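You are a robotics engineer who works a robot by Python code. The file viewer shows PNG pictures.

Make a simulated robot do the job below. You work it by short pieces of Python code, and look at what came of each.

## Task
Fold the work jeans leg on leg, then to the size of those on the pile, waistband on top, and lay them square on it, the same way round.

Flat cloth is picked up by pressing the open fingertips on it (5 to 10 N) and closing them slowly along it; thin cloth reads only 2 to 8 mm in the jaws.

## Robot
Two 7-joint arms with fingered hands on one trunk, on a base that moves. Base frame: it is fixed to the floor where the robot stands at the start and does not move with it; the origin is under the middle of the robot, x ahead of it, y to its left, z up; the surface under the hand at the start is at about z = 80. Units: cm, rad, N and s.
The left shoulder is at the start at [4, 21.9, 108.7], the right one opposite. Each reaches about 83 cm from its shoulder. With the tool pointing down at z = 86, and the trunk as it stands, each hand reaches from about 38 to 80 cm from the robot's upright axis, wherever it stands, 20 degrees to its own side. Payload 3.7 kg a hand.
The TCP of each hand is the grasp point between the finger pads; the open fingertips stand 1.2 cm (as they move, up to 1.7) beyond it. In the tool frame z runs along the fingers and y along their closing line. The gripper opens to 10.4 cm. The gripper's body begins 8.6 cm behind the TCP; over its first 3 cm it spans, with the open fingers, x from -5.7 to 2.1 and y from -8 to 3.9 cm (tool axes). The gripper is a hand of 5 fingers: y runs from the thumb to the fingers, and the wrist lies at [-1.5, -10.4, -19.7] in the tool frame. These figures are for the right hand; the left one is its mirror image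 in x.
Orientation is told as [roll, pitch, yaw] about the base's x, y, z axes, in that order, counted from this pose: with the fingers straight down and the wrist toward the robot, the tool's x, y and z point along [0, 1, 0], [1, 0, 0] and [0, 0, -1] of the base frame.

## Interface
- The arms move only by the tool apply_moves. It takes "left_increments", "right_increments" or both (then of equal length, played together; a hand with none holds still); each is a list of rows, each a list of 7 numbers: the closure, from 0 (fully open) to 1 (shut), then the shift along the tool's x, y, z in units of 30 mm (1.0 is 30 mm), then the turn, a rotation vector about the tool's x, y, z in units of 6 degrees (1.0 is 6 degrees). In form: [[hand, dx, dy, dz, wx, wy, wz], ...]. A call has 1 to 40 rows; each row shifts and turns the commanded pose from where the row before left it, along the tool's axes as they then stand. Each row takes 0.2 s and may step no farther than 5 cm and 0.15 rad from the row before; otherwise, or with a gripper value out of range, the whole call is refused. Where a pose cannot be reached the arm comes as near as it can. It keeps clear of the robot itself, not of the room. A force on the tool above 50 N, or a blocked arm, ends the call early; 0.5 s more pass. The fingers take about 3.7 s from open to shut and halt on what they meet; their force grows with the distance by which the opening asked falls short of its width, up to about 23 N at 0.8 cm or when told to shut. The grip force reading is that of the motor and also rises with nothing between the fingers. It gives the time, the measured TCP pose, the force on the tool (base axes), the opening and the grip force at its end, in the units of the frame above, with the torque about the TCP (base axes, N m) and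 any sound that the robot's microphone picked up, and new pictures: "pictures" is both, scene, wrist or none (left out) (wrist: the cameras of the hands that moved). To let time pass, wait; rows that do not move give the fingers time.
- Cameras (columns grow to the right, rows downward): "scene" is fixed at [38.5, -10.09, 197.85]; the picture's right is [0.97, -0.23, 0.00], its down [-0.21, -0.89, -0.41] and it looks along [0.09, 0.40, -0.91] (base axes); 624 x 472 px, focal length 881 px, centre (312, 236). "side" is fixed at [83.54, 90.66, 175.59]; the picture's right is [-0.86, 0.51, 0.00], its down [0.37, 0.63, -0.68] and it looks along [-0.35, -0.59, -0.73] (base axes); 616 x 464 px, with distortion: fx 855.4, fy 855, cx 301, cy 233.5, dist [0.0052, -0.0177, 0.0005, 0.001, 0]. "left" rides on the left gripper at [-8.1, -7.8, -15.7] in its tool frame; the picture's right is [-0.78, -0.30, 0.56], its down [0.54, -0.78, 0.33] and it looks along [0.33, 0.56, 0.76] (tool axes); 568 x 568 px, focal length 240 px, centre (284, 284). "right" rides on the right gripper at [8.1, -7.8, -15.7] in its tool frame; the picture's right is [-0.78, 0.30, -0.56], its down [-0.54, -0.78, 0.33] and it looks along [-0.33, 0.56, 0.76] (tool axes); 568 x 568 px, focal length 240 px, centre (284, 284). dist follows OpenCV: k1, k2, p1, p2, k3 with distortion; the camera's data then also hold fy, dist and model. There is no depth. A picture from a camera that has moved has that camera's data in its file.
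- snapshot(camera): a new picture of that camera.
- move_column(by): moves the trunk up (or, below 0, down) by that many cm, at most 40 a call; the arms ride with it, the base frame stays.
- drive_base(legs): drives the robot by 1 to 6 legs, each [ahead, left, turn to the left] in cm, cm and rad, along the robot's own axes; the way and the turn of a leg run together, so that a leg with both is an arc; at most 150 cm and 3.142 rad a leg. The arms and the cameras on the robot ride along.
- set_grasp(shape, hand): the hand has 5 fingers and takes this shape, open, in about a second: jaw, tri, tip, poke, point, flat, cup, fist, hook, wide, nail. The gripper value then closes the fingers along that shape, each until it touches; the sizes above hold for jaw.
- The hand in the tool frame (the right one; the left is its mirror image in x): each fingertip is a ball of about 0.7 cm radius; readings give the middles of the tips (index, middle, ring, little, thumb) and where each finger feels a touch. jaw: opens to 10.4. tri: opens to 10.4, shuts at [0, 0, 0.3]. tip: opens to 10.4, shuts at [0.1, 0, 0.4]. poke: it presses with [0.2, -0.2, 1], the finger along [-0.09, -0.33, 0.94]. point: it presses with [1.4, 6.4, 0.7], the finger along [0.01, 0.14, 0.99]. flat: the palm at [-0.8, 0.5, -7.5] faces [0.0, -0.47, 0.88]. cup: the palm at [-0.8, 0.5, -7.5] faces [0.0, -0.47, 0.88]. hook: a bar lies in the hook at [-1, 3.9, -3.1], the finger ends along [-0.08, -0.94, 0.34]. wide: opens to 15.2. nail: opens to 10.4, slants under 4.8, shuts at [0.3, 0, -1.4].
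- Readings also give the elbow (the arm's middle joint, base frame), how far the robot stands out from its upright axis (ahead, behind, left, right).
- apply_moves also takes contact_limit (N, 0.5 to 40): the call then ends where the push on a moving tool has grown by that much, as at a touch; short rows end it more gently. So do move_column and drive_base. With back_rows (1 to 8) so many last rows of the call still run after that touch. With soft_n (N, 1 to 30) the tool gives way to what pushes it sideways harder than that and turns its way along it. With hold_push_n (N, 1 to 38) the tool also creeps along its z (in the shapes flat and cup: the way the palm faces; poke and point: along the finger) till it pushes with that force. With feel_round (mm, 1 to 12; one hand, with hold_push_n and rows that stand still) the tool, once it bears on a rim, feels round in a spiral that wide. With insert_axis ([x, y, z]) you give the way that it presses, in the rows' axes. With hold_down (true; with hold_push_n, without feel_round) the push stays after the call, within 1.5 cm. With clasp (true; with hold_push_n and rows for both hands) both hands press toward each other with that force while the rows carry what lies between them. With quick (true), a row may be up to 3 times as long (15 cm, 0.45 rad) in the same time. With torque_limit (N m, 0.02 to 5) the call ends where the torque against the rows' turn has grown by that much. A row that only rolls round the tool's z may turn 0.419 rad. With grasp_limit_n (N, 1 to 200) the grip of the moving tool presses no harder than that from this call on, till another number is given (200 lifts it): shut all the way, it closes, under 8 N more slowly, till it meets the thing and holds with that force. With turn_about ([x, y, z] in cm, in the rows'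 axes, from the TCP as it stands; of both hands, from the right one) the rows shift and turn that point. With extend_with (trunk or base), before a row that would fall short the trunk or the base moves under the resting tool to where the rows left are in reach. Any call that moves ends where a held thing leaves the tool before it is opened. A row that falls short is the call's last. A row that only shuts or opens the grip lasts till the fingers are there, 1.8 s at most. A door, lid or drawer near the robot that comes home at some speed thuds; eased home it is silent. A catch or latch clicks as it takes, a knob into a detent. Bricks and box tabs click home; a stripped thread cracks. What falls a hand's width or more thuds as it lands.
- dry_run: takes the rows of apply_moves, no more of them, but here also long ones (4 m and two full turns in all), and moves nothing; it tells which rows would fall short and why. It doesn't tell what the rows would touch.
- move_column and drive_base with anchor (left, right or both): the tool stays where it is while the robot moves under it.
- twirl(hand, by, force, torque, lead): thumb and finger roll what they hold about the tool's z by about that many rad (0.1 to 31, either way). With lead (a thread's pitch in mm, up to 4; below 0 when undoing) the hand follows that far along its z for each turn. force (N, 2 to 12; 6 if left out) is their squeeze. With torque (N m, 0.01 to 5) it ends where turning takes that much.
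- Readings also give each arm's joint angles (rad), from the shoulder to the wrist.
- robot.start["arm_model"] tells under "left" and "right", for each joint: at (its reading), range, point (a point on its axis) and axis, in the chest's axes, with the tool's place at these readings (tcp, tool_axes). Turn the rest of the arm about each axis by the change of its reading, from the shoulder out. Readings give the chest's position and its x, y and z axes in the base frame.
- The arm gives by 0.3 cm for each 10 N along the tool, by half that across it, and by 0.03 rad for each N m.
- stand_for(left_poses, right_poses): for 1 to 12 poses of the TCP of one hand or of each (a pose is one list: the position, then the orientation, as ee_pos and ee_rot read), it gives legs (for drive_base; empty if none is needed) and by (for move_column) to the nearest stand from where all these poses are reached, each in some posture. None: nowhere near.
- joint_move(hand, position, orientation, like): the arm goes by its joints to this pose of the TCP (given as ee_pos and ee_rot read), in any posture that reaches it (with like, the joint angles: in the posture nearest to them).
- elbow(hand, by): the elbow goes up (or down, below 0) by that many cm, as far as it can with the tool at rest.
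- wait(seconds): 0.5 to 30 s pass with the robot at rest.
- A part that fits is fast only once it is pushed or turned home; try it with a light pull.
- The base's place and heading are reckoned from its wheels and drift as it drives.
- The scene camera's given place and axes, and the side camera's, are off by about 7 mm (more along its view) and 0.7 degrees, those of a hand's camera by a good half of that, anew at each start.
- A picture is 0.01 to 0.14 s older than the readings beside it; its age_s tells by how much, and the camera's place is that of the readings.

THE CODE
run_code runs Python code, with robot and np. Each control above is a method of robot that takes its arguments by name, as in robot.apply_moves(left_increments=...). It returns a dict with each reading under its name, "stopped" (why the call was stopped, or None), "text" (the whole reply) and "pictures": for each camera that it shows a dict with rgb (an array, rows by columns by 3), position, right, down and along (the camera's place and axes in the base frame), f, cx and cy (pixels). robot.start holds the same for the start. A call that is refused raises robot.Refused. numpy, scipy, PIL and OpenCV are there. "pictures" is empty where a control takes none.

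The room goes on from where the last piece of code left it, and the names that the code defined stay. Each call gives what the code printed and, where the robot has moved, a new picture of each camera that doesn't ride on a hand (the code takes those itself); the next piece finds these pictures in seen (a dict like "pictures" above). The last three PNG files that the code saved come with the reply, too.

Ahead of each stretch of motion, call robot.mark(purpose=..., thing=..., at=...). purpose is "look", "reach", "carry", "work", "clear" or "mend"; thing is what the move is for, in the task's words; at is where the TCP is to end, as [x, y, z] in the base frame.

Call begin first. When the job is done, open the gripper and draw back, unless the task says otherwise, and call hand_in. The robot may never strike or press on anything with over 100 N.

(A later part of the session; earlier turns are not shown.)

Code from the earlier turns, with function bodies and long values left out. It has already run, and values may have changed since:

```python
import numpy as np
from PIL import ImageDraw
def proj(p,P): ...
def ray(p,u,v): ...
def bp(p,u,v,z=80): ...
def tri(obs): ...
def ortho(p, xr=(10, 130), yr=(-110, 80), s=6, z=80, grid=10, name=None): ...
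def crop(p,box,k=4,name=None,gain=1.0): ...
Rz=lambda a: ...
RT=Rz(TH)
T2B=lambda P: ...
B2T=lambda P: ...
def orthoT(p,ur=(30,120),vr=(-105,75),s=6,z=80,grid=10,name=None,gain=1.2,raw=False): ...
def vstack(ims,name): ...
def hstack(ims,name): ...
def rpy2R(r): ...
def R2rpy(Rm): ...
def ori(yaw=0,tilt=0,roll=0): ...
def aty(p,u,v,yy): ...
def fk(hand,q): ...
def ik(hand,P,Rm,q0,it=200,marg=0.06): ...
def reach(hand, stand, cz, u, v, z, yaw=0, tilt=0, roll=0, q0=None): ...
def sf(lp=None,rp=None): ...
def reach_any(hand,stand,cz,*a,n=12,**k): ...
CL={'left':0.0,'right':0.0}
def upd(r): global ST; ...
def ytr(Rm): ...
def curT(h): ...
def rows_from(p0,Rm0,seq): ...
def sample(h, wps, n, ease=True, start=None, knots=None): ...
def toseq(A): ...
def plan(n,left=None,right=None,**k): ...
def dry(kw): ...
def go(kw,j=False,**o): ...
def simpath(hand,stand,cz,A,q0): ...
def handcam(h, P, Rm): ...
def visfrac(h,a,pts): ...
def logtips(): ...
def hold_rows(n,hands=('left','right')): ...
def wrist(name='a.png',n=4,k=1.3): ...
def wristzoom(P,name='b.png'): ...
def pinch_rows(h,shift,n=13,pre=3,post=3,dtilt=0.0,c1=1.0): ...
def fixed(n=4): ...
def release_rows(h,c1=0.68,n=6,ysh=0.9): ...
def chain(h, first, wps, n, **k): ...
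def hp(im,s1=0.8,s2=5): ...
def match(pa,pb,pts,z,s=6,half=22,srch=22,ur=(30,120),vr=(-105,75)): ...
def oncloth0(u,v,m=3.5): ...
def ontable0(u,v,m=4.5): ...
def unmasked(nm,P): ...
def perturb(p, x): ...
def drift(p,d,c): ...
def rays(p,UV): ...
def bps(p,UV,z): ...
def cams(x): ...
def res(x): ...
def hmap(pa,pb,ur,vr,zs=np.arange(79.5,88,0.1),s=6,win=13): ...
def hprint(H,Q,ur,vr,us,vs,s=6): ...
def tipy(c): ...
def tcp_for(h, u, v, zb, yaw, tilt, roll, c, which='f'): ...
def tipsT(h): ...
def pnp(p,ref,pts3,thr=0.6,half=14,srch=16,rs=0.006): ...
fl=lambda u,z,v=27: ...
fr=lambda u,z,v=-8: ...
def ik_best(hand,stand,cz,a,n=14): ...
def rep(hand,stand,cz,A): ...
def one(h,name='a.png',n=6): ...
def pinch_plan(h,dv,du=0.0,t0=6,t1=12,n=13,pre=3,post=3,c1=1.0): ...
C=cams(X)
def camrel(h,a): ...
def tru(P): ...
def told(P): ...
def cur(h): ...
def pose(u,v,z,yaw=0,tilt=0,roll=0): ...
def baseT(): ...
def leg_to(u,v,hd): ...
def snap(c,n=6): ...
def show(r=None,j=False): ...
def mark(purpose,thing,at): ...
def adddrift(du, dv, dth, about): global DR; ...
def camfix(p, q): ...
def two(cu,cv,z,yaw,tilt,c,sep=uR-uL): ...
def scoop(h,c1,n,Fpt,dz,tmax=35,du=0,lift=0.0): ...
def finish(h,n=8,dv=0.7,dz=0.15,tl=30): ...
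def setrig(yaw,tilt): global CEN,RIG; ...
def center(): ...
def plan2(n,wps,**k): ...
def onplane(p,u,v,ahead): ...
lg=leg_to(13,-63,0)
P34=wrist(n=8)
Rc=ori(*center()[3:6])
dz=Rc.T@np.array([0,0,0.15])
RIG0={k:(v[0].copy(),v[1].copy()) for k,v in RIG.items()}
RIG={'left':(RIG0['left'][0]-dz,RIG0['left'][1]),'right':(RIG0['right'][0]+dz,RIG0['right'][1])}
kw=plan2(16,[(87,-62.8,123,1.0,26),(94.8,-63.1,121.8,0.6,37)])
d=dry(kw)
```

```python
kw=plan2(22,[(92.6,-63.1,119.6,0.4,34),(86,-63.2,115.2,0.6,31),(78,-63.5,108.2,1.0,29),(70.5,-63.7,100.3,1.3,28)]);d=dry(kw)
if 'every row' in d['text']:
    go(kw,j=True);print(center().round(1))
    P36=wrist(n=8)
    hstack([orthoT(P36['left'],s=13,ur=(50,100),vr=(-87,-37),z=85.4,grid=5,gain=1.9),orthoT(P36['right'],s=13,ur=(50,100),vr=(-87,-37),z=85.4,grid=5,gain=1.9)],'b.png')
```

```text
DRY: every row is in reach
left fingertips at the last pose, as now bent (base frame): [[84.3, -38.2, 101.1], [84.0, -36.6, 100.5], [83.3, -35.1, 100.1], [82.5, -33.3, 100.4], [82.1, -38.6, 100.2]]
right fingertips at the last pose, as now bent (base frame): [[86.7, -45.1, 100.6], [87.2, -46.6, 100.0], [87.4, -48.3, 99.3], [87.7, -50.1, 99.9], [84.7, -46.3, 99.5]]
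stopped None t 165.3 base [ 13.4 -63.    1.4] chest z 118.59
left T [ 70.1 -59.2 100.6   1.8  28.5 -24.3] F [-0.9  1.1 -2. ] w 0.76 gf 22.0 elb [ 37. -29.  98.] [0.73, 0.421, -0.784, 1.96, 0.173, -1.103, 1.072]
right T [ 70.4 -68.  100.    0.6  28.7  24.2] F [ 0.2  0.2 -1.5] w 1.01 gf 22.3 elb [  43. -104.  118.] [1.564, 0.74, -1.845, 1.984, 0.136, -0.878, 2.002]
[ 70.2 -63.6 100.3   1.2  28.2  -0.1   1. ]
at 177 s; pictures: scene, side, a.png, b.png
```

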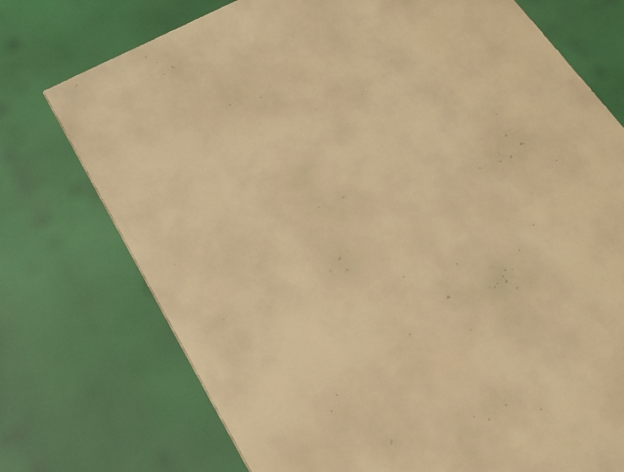

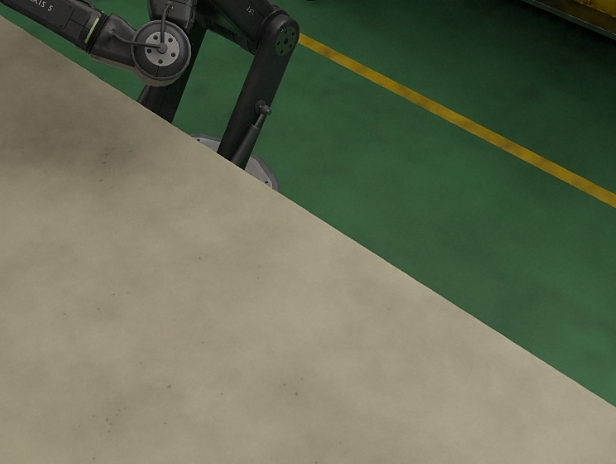

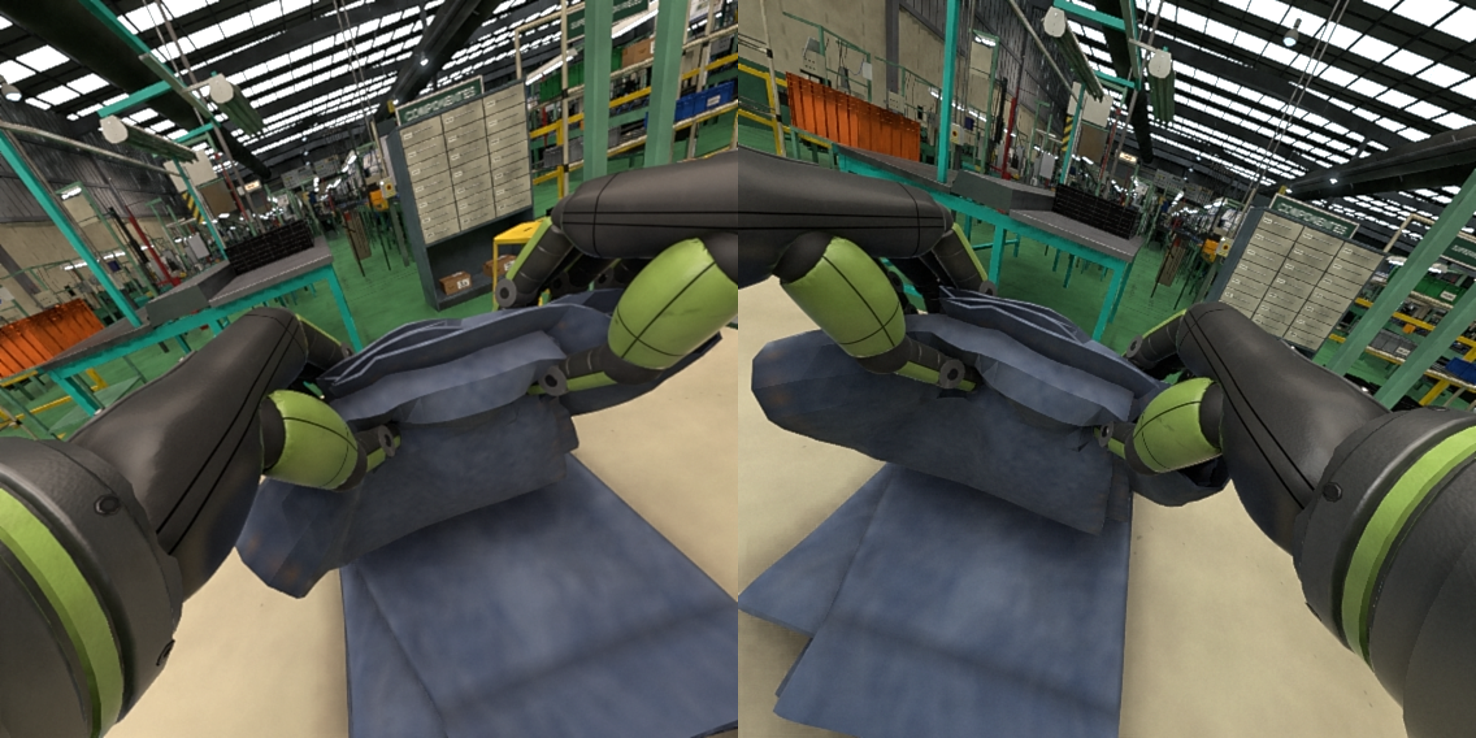

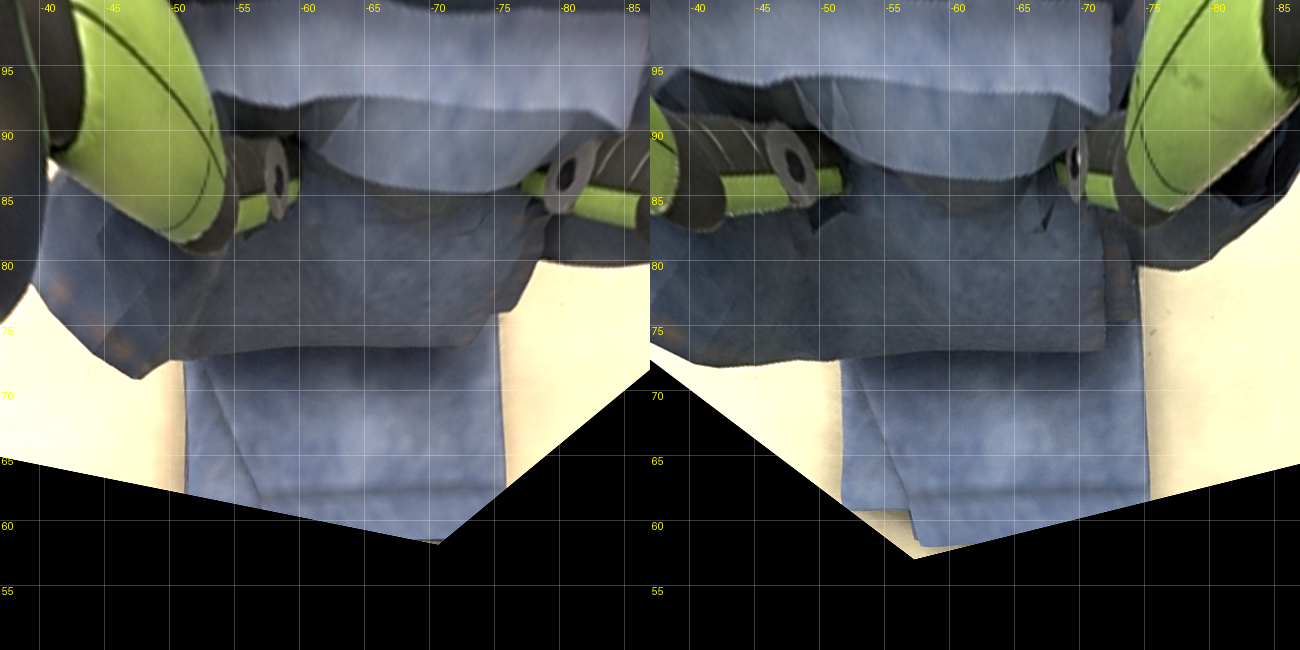

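```python
show()
RIG=RIG0
kw=plan2(14,[(65.3,-63.8,94,1.5,31),(62.6,-63.9,88.6,1.6,34)]);d=dry(kw)
if 'every row' in d['text']:
    go(kw,j=True);print(center().round(1));print(tipsT('left').round(1),tipsT('right').round(1),sep='\n')
    P37=wrist(n=8)
    hstack([orthoT(P37['left'],s=13,ur=(50,100),vr=(-87,-37),z=85.4,grid=5,gain=1.9),orthoT(P37['right'],s=13,ur=(50,100),vr=(-87,-37),z=85.4,grid=5,gain=1.9)],'b.png')
```

```text
stopped None t 165.3 base [ 13.4 -63.    1.4] chest z 118.59
left T [ 70.1 -59.2 100.6   1.8  28.5 -24.3] F [-0.9  1.1 -2. ] w 0.76 gf 22.0 elb [ 37. -29.  98.] 
right T [ 70.4 -68.  100.    0.6  28.7  24.2] F [ 0.2  0.2 -1.5] w 1.01 gf 22.3 elb [  43. -104.  118.] 
DRY: every row is in reach
left fingertips at the last pose, as now bent (base frame): [[76.9, -40.4, 89.7], [76.6, -38.8, 89.1], [76.0, -37.3, 88.7], [75.1, -35.5, 88.9], [74.9, -40.7, 88.5]]
right fingertips at the last pose, as now bent (base frame): [[79.2, -47.2, 89.0], [79.9, -48.8, 88.4], [80.1, -50.5, 87.7], [80.4, -52.3, 88.2], [77.5, -48.6, 87.7]]
stopped None t 183.9 base [ 13.4 -63.    1.4] chest z 118.66
left T [ 62.4 -59.5  89.1   1.9  34.7 -24.1] F [-1.4  1.5  1.7] w 0.76 gf 21.4 elb [ 26. -28.  91.] [0.293, 0.463, -0.84, 2.033, -0.356, -0.827, 1.251]
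right T [ 62.8 -68.3  88.4   1.3  33.8  24.2] F [-0.6  0.1  0.6] w 0.99 gf 21.6 elb [  40. -105.  109.] [1.169, 0.757, -1.897, 2.049, -0.459, -1.045, 2.203]
[ 62.6 -63.9  88.8   1.6  33.9  -0.    1. ]
[[ 63.8 -60.1  89.8]
 [ 63.9 -58.7  89.2]
 [ 63.6 -56.9  88.9]
 [ 63.2 -55.   89.1]
 [ 61.7 -60.   88.6]]
[[ 64.2 -67.4  89.1]
 [ 64.4 -69.1  88.4]
 [ 64.3 -70.7  87.8]
 [ 63.9 -72.6  88.3]
 [ 62.2 -68.3  87.8]]
at 185 s; pictures: scene, side, a.png, b.png
```

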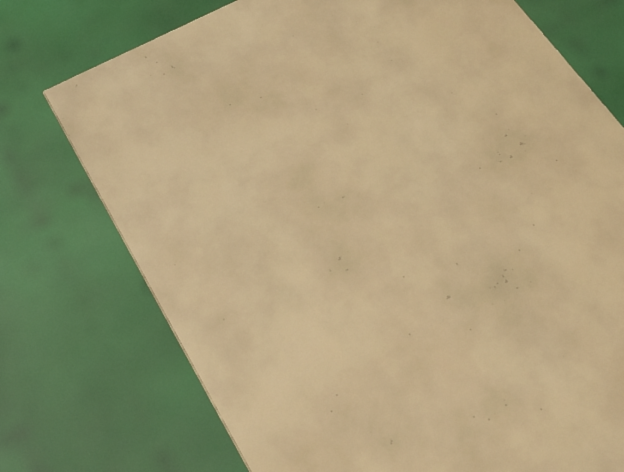

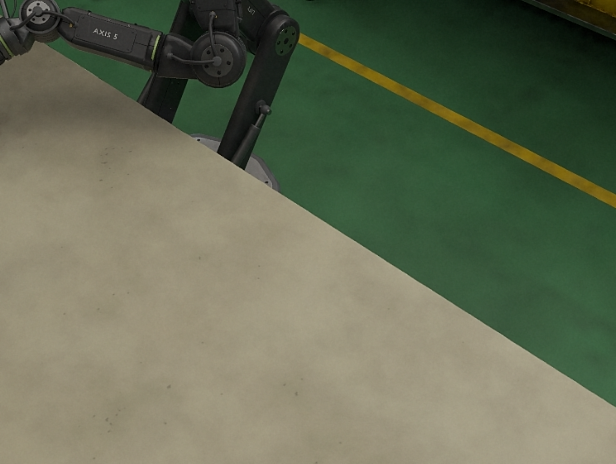

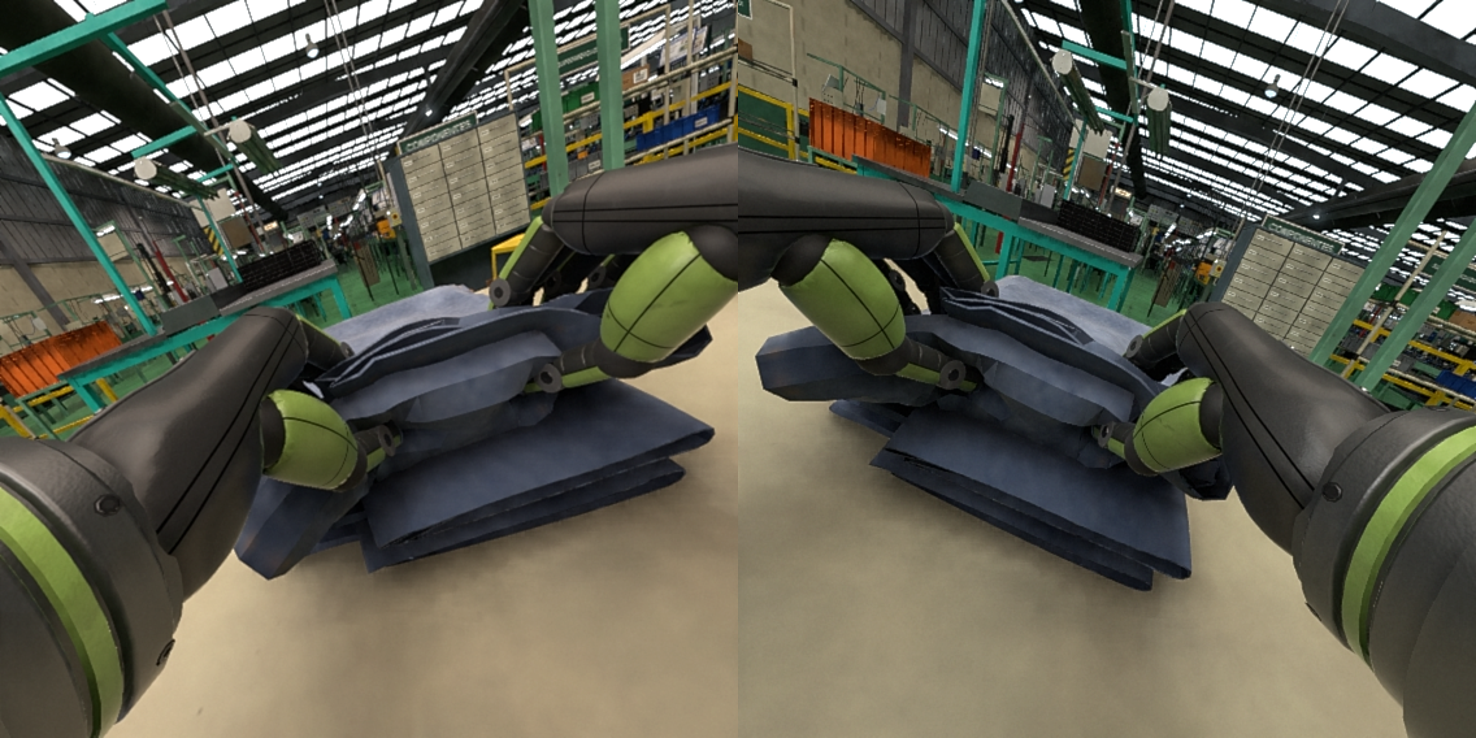

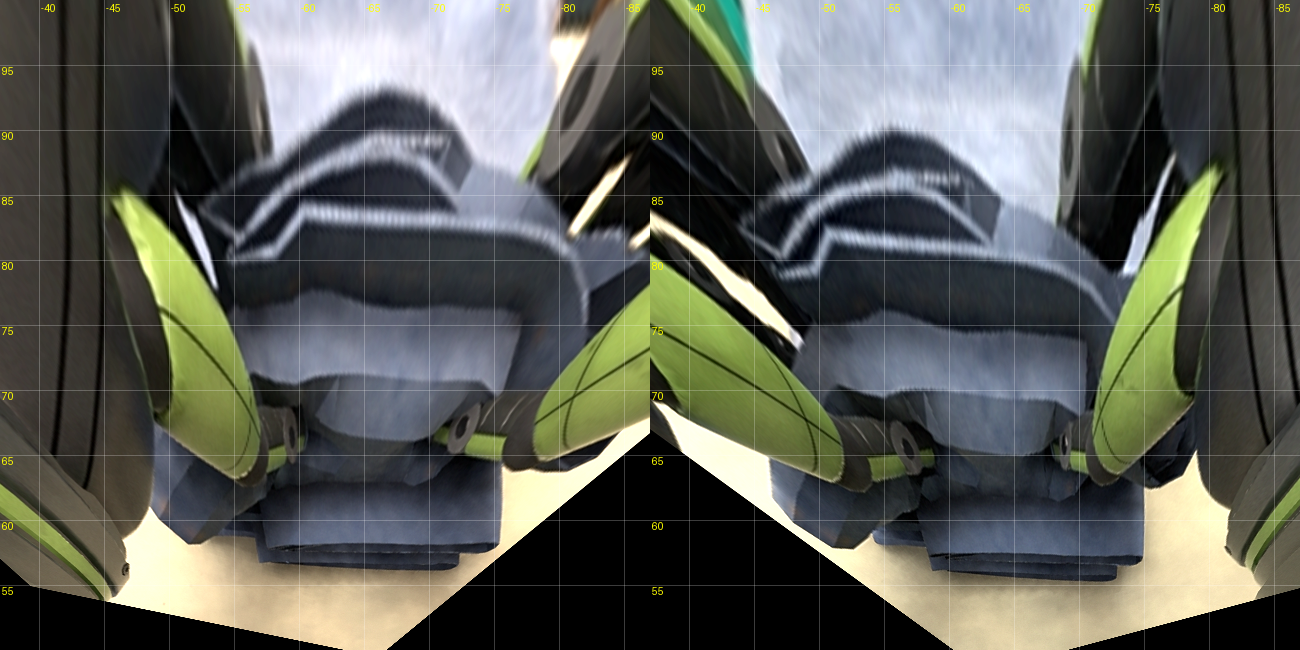

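```python
mark('clear','folded work jeans',[50,-64,100])
def open_keep(h,c1=0.52,n=8,ysh=1.2,back=0.8):
    s=np.r_[curT(h),CL[h]];R_=RT.T@ori(*s[3:6]);A=[]
    for i in range(n):
        k=(i+1)/n;a=s.copy();a[:3]+=R_[:,1]*ysh*k+np.array([-back*k,0,0]);a[6]=0.9+(c1-0.9)*k;A.append(a)
    return np.array(A)
go(plan(0,left=open_keep('left'),right=open_keep('right')));print(tipsT('left').round(1),tipsT('right').round(1),sep='\n')
P38=wrist(n=8)
```

```text
stopped None t 187.7 base [ 13.4 -63.    1.4] chest z 118.7
left T [ 62.6 -59.5  89.7   1.9  34.7 -24. ] F [-1.3  0.3 -0.3] w 5.18 gf 0.1 elb [ 26. -28.  91.] 
right T [ 63.  -68.3  89.    1.3  33.7  24.2] F [-0.   0.9 -0.7] w 5.24 gf 0.1 elb [  40. -105.  109.] 
[[ 65.3 -60.   91.4]
 [ 65.6 -58.5  90.9]
 [ 65.9 -56.7  90.5]
 [ 65.7 -54.9  91.2]
 [ 59.8 -59.7  87.5]]
[[ 65.6 -67.6  90.6]
 [ 66.1 -69.   90.1]
 [ 66.3 -70.8  89.8]
 [ 66.3 -72.6  90.4]
 [ 60.2 -68.3  86.7]]
at 188 s; pictures: scene, side, a.png
```

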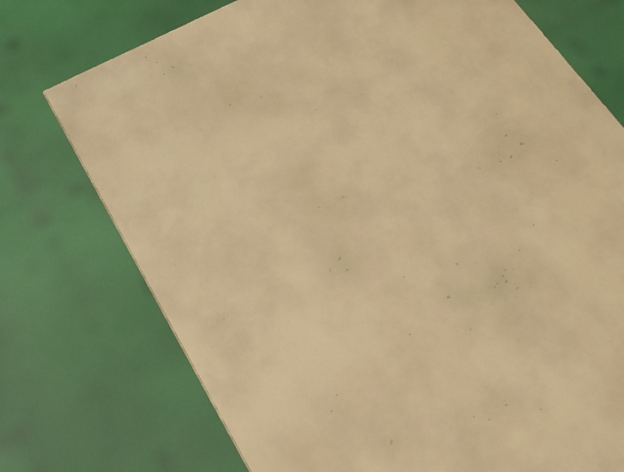

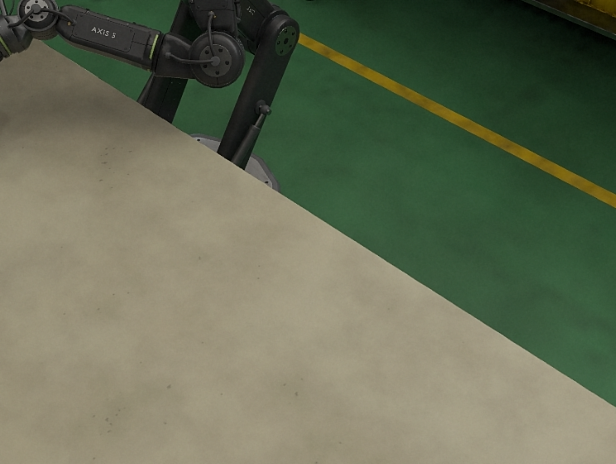

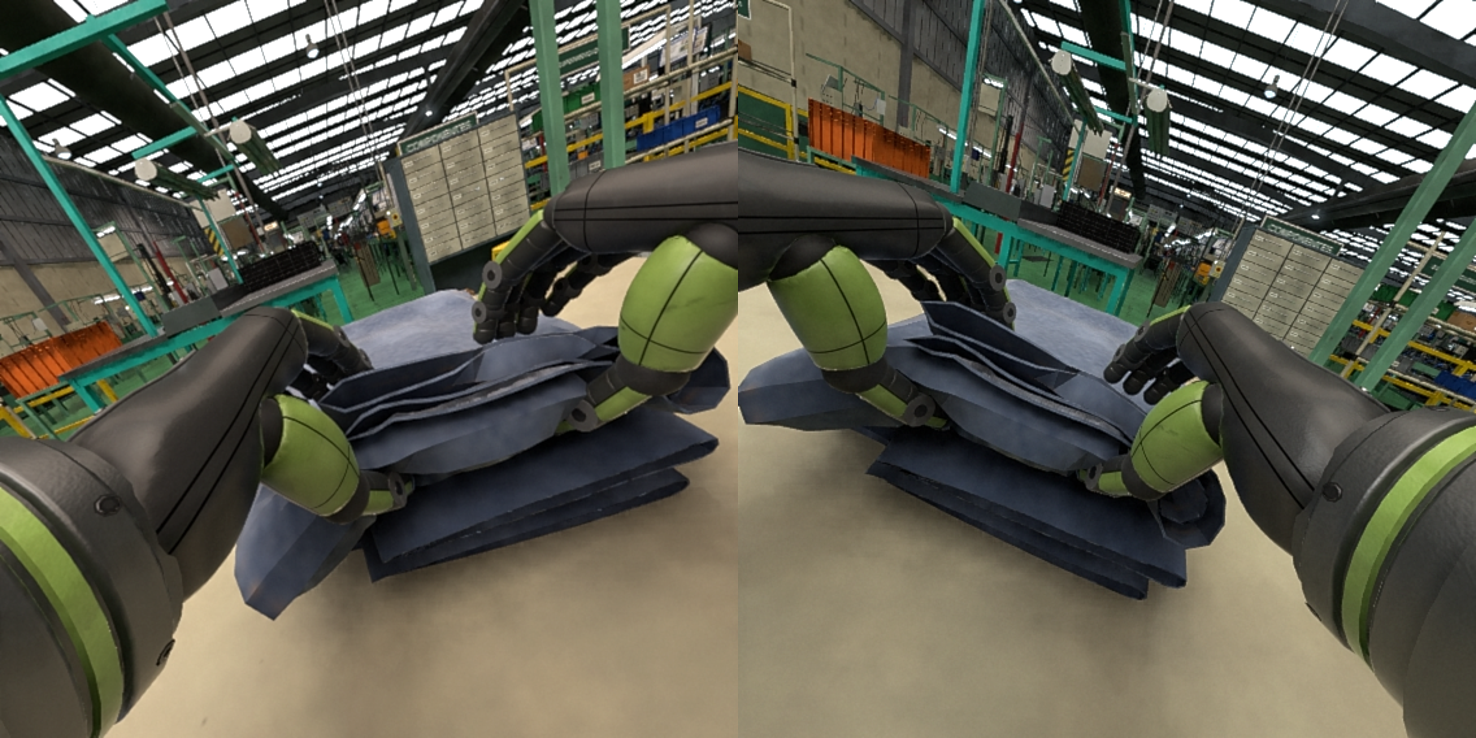

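```python
l=curT('left');r_=curT('right')
wl=[(58.3,l[1],l[2]-0.3,l[3],33,-24,0.5),(52.5,l[1]+0.3,l[2]-0.4,l[3],26,-24,0.5)]
wr=[(58.5,r_[1],r_[2]-0.2,r_[3],32,24,0.5),(52.7,r_[1]-0.3,r_[2]-0.3,r_[3],25,24,0.5)]
kw=plan(14,left=wl,right=wr);d=dry(kw)
if 'every row' in d['text']:
    go(kw,j=True);print(tipsT('left').round(1),tipsT('right').round(1),sep='\n')
    P39=wrist(n=8)
```

```text
DRY: every row is in reach
left fingertips at the last pose, as now bent (base frame): [[68.8, -42.1, 90.5], [68.6, -40.5, 89.9], [68.3, -38.9, 89.6], [67.8, -37.1, 90.2], [63.0, -43.3, 87.5]]
right fingertips at the last pose, as now bent (base frame): [[71.0, -49.8, 89.8], [71.8, -51.2, 89.2], [72.4, -52.8, 88.9], [73.0, -54.5, 89.5], [65.6, -52.0, 86.9]]
stopped None t 191.4 base [ 13.4 -63.    1.4] chest z 118.67
left T [ 52.5 -59.1  89.3   1.9  26.  -24.2] F [-0.8  0.8  0.2] w 5.19 gf 0.0 elb [ 22. -26.  91.] [0.148, 0.541, -0.89, 2.339, -0.323, -1.082, 1.232]
right T [ 52.8 -68.6  88.7   1.   25.5  24.3] F [ 0.5  1.  -0.3] w 5.21 gf 0.1 elb [  39. -106.  108.] [1.136, 0.824, -1.965, 2.36, -0.38, -1.258, 2.126]
[[ 55.5 -59.8  90.6]
 [ 55.9 -58.2  90.1]
 [ 55.9 -56.5  89.7]
 [ 55.8 -54.6  90.3]
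 [ 49.6 -59.3  87.6]]
[[ 55.8 -67.8  90. ]
 [ 56.1 -69.4  89.4]
 [ 56.3 -71.   89.1]
 [ 56.5 -72.8  89.7]
 [ 49.8 -68.5  86.9]]
at 192 s; pictures: scene, side, a.png
```

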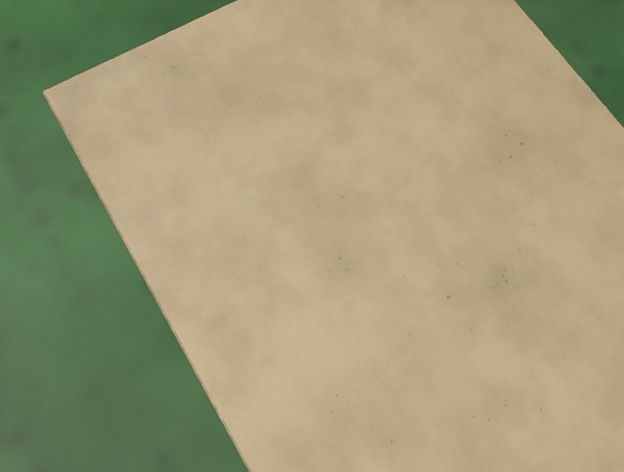

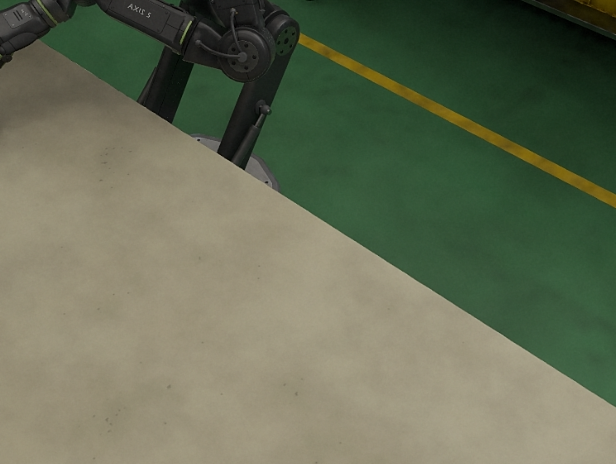

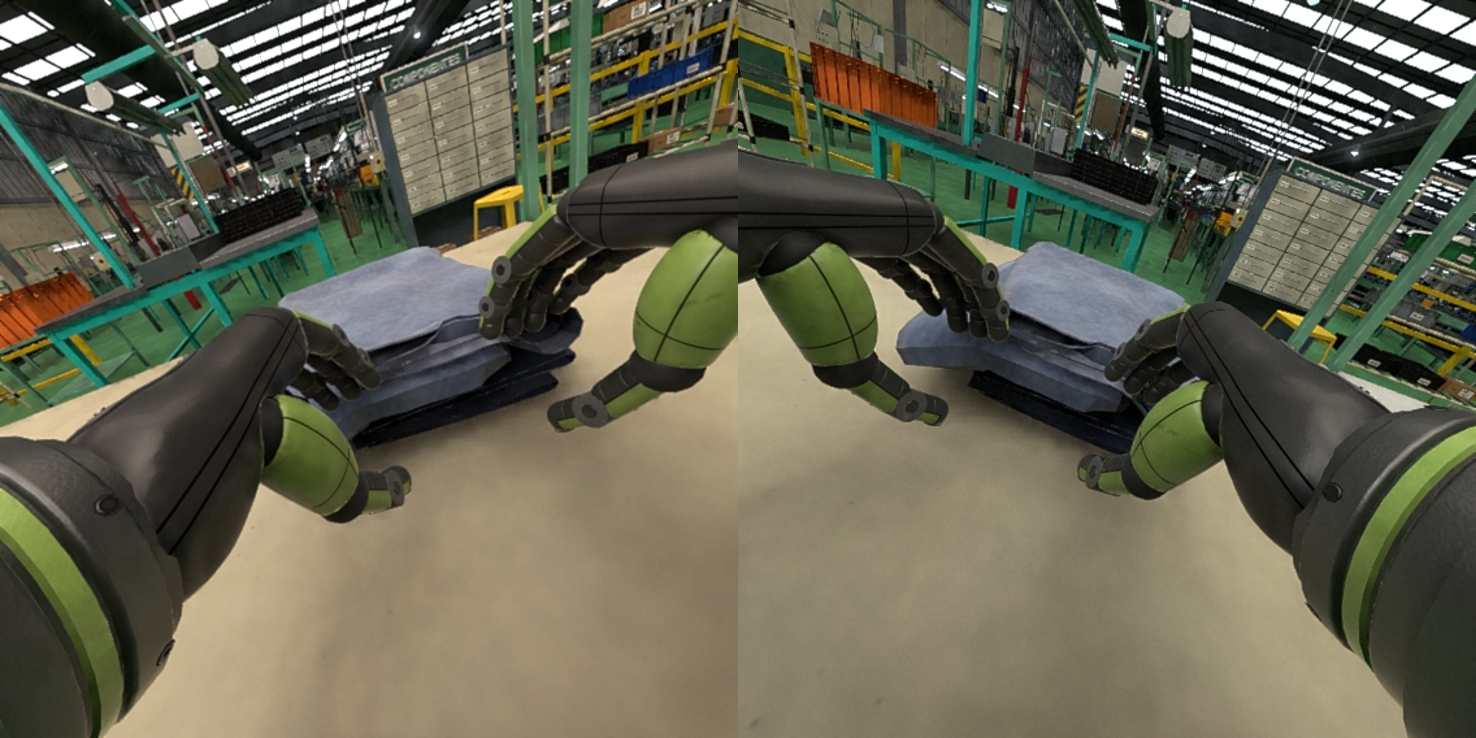

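```python
G=np.array([(u,v,z) for u in np.arange(54,99,4) for v in np.arange(-79,-44,4) for z in (81,89)],float)
for u in (58,64,70):
    print(u,[(dv,yw,round(visfrac('left',[u,-62+dv,116,-yw,-5,0],G),2),round(visfrac('right',[u,-62-dv,116,yw,-5,0],G),2)) for dv in (18,24) for yw in (0,15,30)])
```

```text
58 [(18, 0, np.float64(0.95), np.float64(0.96)), (18, 15, np.float64(1.0), np.float64(1.0)), (18, 30, np.float64(0.97), np.float64(0.94)), (24, 0, np.float64(0.89), np.float64(0.91)), (24, 15, np.float64(0.97), np.float64(0.98)), (24, 30, np.float64(1.0), np.float64(1.0))]
64 [(18, 0, np.float64(0.9), np.float64(0.92)), (18, 15, np.float64(0.96), np.float64(0.97)), (18, 30, np.float64(0.98), np.float64(0.97)), (24, 0, np.float64(0.81), np.float64(0.85)), (24, 15, np.float64(0.92), np.float64(0.93)), (24, 30, np.float64(0.99), np.float64(1.0))]
70 [(18, 0, np.float64(0.84), np.float64(0.87)), (18, 15, np.float64(0.9), np.float64(0.92)), (18, 30, np.float64(0.95), np.float64(0.96)), (24, 0, np.float64(0.74), np.float64(0.76)), (24, 15, np.float64(0.84), np.float64(0.86)), (24, 30, np.float64(0.93), np.float64(0.94))]
at 192 s; pictures: none, as the robot has not moved
```

```python
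mark('clear','folded work jeans',[60,-84,115])
wl=[(52,-54,97,-3,15,-17,0.35),(60,-40,115,-22,-5,0,0)];wr=[(52,-73,97,3,15,17,0.35),(60,-84,115,22,-5,0,0)]
kw=plan(18,left=wl,right=wr);d=dry(kw)
if 'every row' in d['text']:
    go(kw,j=True)
    P40=wrist(n=12)
    hstack([orthoT(P40['left'],s=13,ur=(50,102),vr=(-87,-37),z=88.6,grid=5,gain=1.7),orthoT(P40['right'],s=13,ur=(50,102),vr=(-87,-37),z=88.6,grid=5,gain=1.7)],'b.png')
```

```text
DRY: left hand would fall short: row 6, 7 (row 6: joint 4 at its end (1 is at the shoulder); short by 2.2 cm and 0.052 rad; another posture of the arm reaches the last pose; with extend_with the robot looks for a place from which the rows are in reach)
right hand would fall short: row 5, 6, 7, 8, 9, 10 (row 5: joint 4 at its end (1 is at the shoulder); short by 2.1 cm and 0.052 rad; another posture of the arm reaches the last pose; with extend_with the robot looks for a place from which the rows are in reach)
left fingertips at the last pose, as now bent (base frame): [[71.3, -22.9, 114.3], [71.6, -21.3, 114.3], [71.7, -19.6, 114.7], [72.2, -18.1, 115.9], [64.7, -21.5, 115.0]]
right fingertips at the last pose, as now bent (base frame): [[81.8, -61.8, 114.2], [82.8, -63.2, 114.2], [83.8, -64.5, 114.6], [85.0, -65.4, 115.8], [76.8, -66.3, 114.9]]
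at 192 s; pictures: scene, side
```

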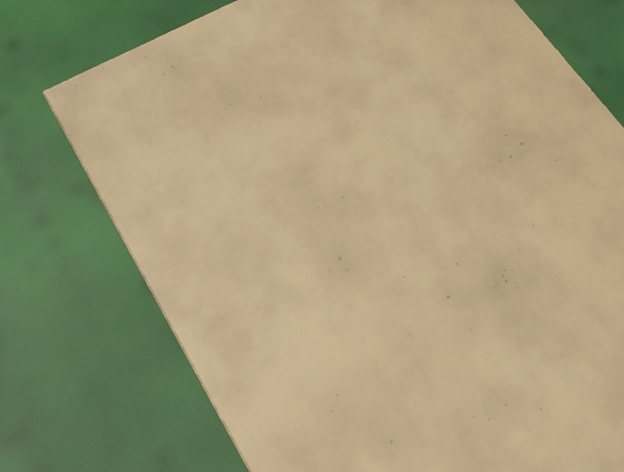

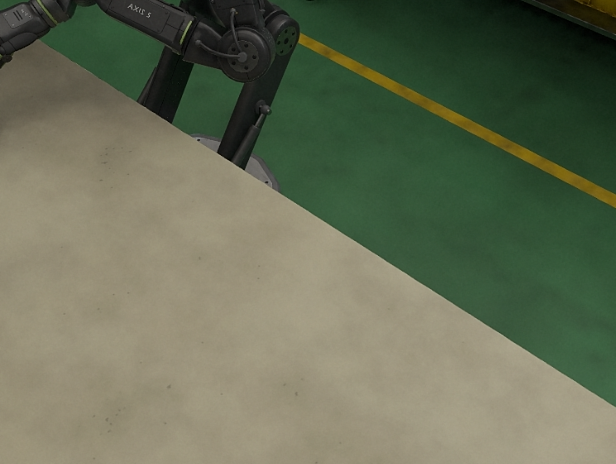

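```python
wl=[(54,-57.5,94,0,18,-21,0.4),(58.5,-50,103,-9,5,-11,0.2),(62,-40,115,-22,-5,0,0)];wr=[(54.3,-70,93.5,2,18,21,0.4),(58.5,-76,103,10,5,11,0.2),(62,-84,115,22,-5,0,0)]
kw=plan(20,left=wl,right=wr);d=dry(kw)
if 'every row' in d['text']:
    go(kw,j=True)
    P40=wrist(n=12)
    hstack([orthoT(P40['left'],s=13,ur=(50,102),vr=(-87,-37),z=88.6,grid=5,gain=1.7),orthoT(P40['right'],s=13,ur=(50,102),vr=(-87,-37),z=88.6,grid=5,gain=1.7)],'b.png')
```

```text
DRY: every row is in reach
left fingertips at the last pose, as now bent (base frame): [[73.2, -22.4, 114.3], [73.5, -20.8, 114.3], [73.7, -19.1, 114.7], [74.1, -17.6, 115.9], [66.7, -21.0, 115.0]]
right fingertips at the last pose, as now bent (base frame): [[83.7, -61.3, 114.2], [84.7, -62.6, 114.2], [85.8, -63.9, 114.6], [86.9, -64.8, 115.8], [78.7, -65.7, 114.9]]
stopped None t 196.7 base [ 13.4 -63.    1.4] chest z 118.75
left T [ 61.9 -40.2 115.  -22.1  -4.9   0.3] F [ 0.1 -0.7  0.4] w 9.51 gf 0.0 elb [ 39. -19. 117.] [1.428, 0.799, -0.778, 1.784, 1.325, -1.766, 0.421]
right T [ 62.2 -83.8 114.9  21.9  -5.1   0.1] F [ 0.  -0.2  0.3] w 10.15 gf 0.0 elb [  35. -109.  129.] [2.112, 0.969, -1.716, 1.82, 1.67, -1.299, 0.518]
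at 214 s; pictures: scene, side, a.png, b.png
```

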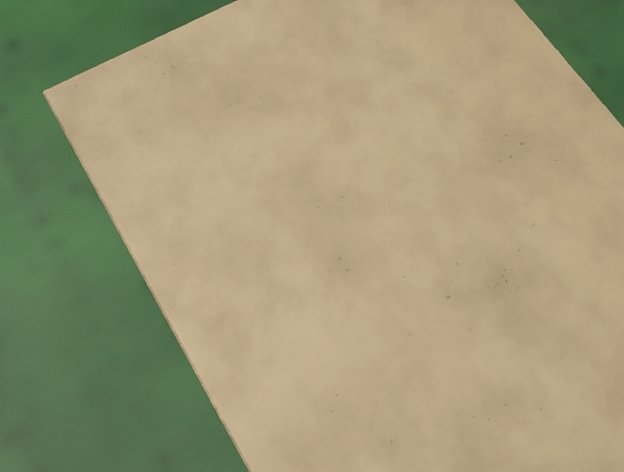

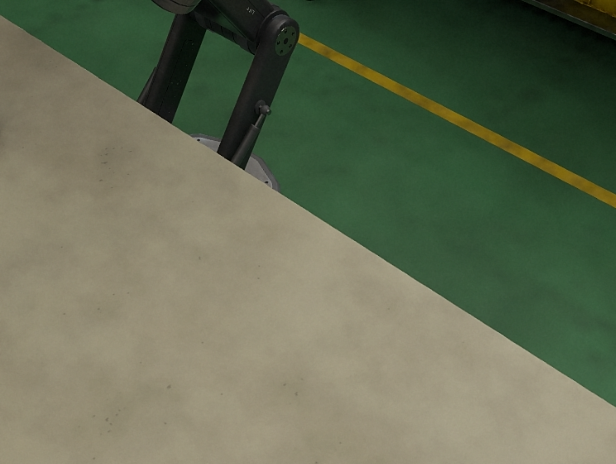

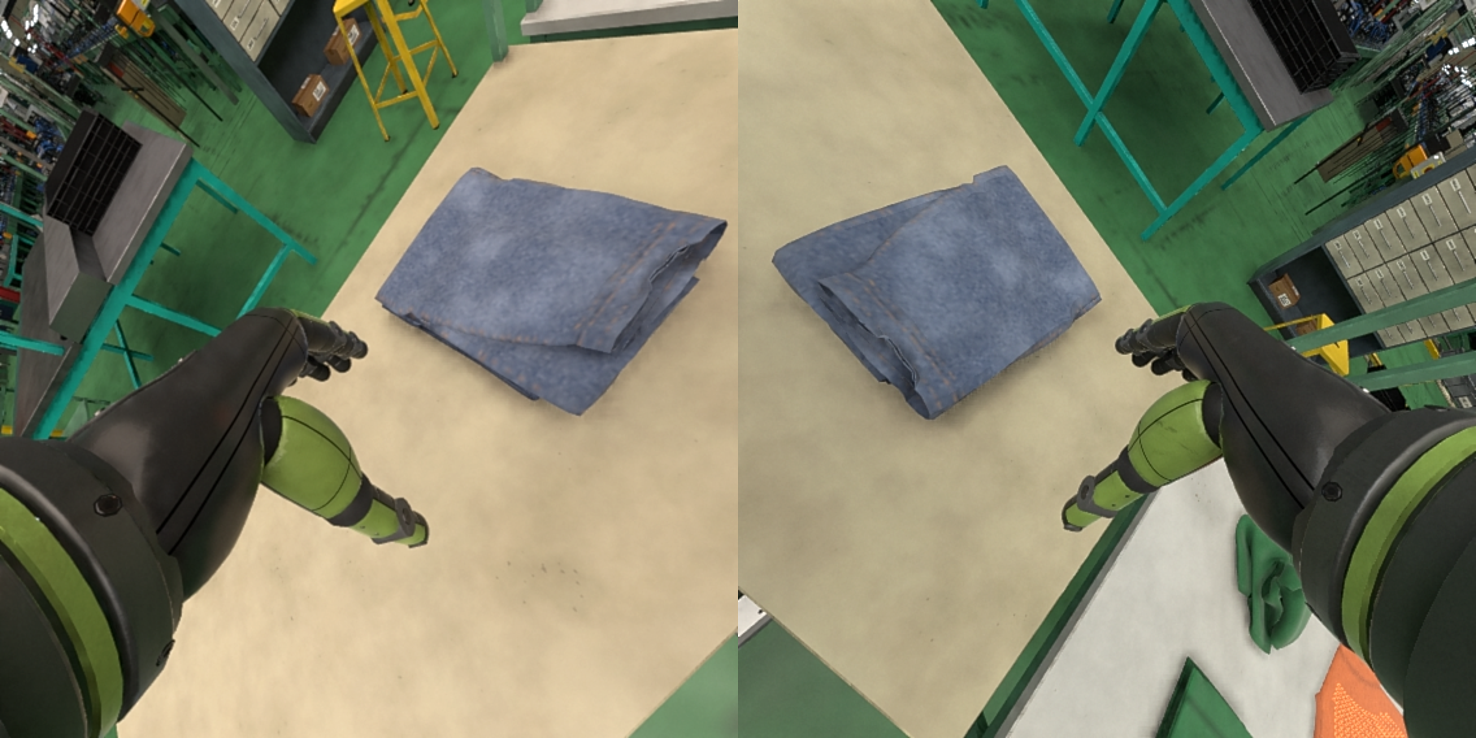

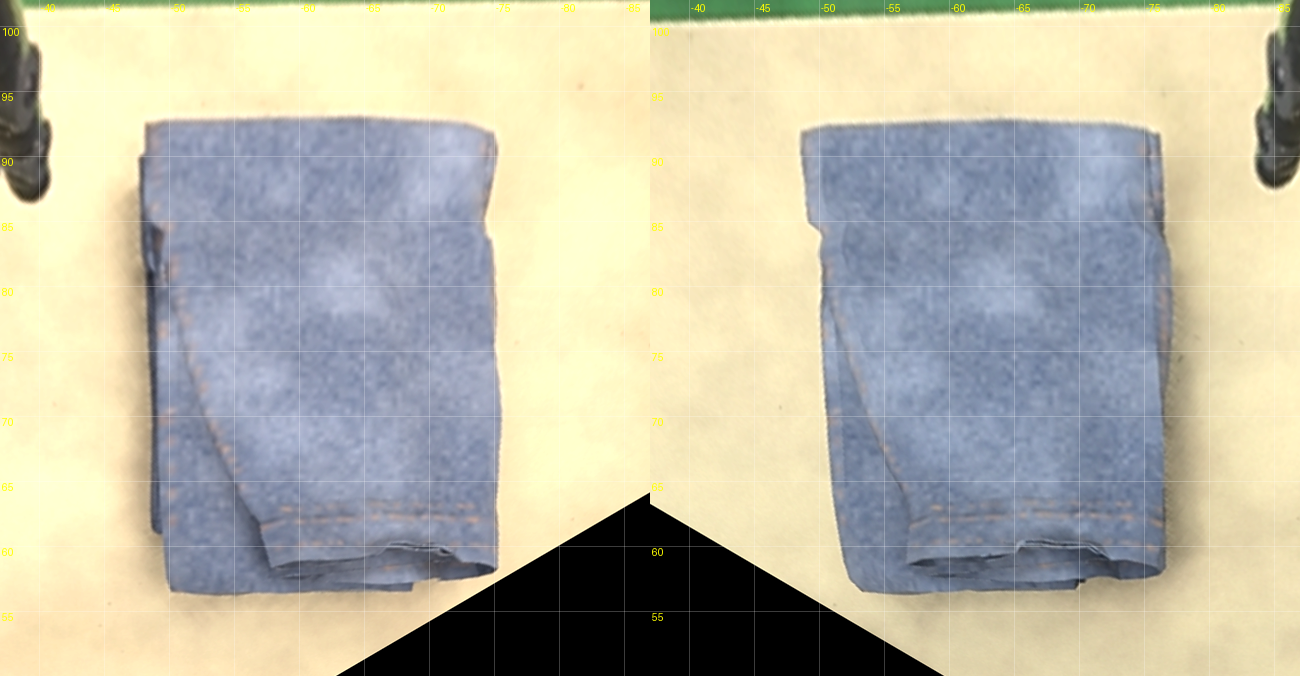

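```python
ur,vr=(50,102),(-87,-37)
H,Q=hmap(P40['left'],P40['right'],ur,vr,zs=np.arange(84,93,0.1),win=21)
hprint(H,Q,ur,vr,np.arange(91,56,-3),np.arange(-51,-77,-3))
def edge_u(p,v):
    im=orthoT(p,(100,120),(v-2,v+2),10,80.2,raw=True).astype(float).mean(1);g=im[:,0]
    i=np.argmax(np.diff(g));return round(120-(i+1)/10,1)
print('table far edge',[[edge_u(p,v) for v in(-50,-75)] for p in (P40['left'],P40['right'],C['R1'])])
ims=[]
pile=[(58.0,-57.2),(58.6,-75.4),(82,-74.6),(94.2,-72.8),(94.0,-48.6),(61,-50.5),(61,-57.2),(58.0,-57.2)]
for h in ('left','right'):
    I=orthoT(P40[h],s=13,ur=ur,vr=vr,z=88.0,grid=0,gain=1.6);D=ImageDraw.Draw(I)
    D.line([((vr[1]-v)*13,(ur[1]-u)*13) for u,v in pile],fill=(255,0,0),width=2);ims.append(I)
hstack(ims,'a.png')
hstack([crop(P40['left'],(280,115,568,335),2.4,gain=1.6),crop(P40['right'],(15,115,303,335),2.4,gain=1.6)],'b.png')
```

```text
u\v   -51   -54   -57   -60   -63   -66   -69   -72   -75
  91.0  88.2  92.8  92.8  92.9  88.5  92.7  88.4  88.3  87.2
  88.0     .  88.1  88.1  87.9  88.1  92.9  87.7  87.8     .
  85.0     .  88.2  88.0  88.0  88.0  87.7  87.4  87.2     .
  82.0     .  88.4  88.2  88.3  88.3  88.0  87.4  87.1     .
  79.0  85.0  88.5  88.3  88.3  88.3  88.2  87.5  87.3     .
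  76.0     .  88.3  88.3  88.3  88.3  88.2  87.7  87.4     .
  73.0     .  88.1  88.3  88.3  88.3  88.2  87.8  87.4     .
  70.0     .  87.5  88.2  88.2  88.2  88.1  87.9  87.4     .
  67.0     .  87.2  87.9  88.0  88.0  88.1  87.9  87.4     .
  64.0     .  87.0     .  88.2  88.2  88.0  87.9  87.5  86.4
  61.0     .  87.4     .  89.1  89.0     .  88.2  88.2  86.6
  58.0  84.0  86.9     .  90.8  90.8  90.1  87.1  86.2     .
table far edge [[np.float64(111.0), np.float64(111.4)], [np.float64(110.1), np.float64(110.9)], [np.float64(110.6), np.float64(110.6)]]
at 214 s; pictures: a.png, b.png
```

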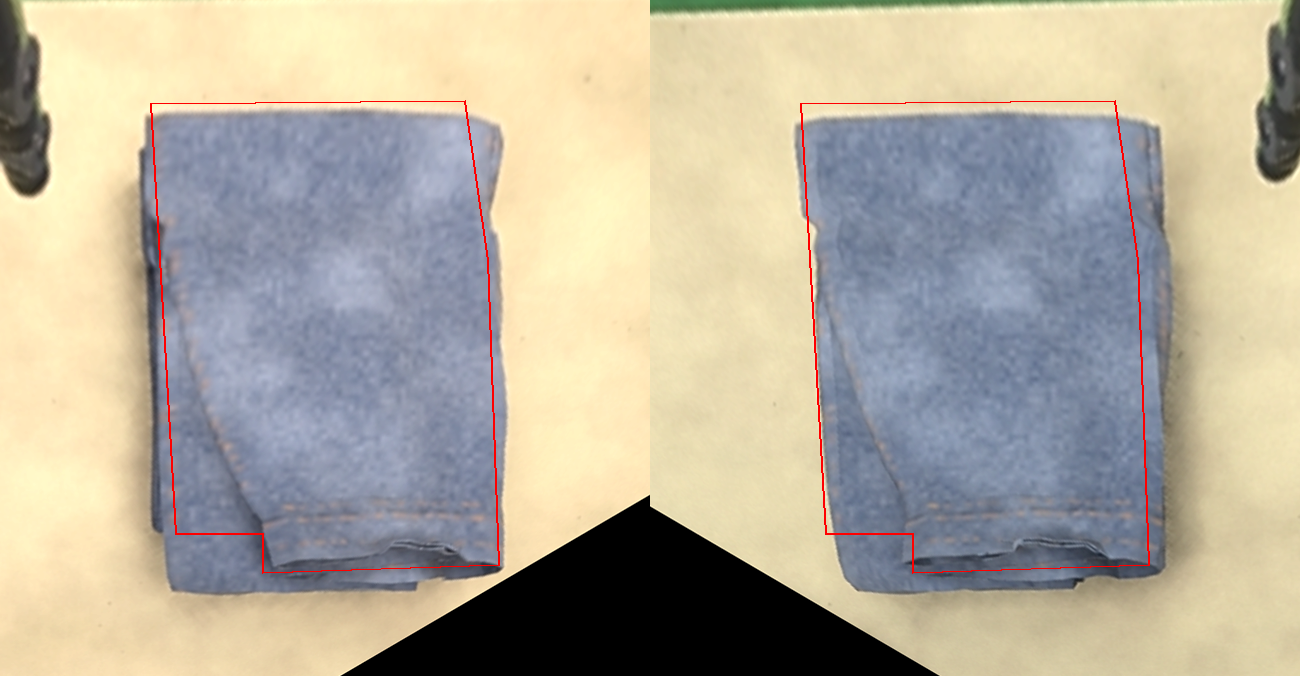

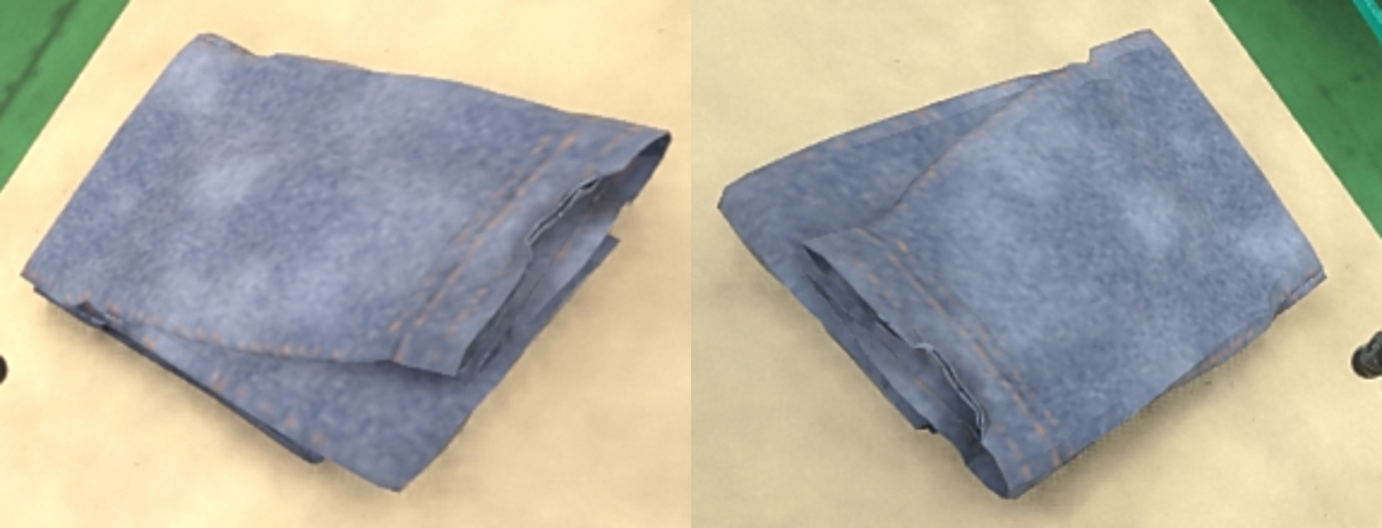

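Request:
hand_in()

```text
Handed in.
```

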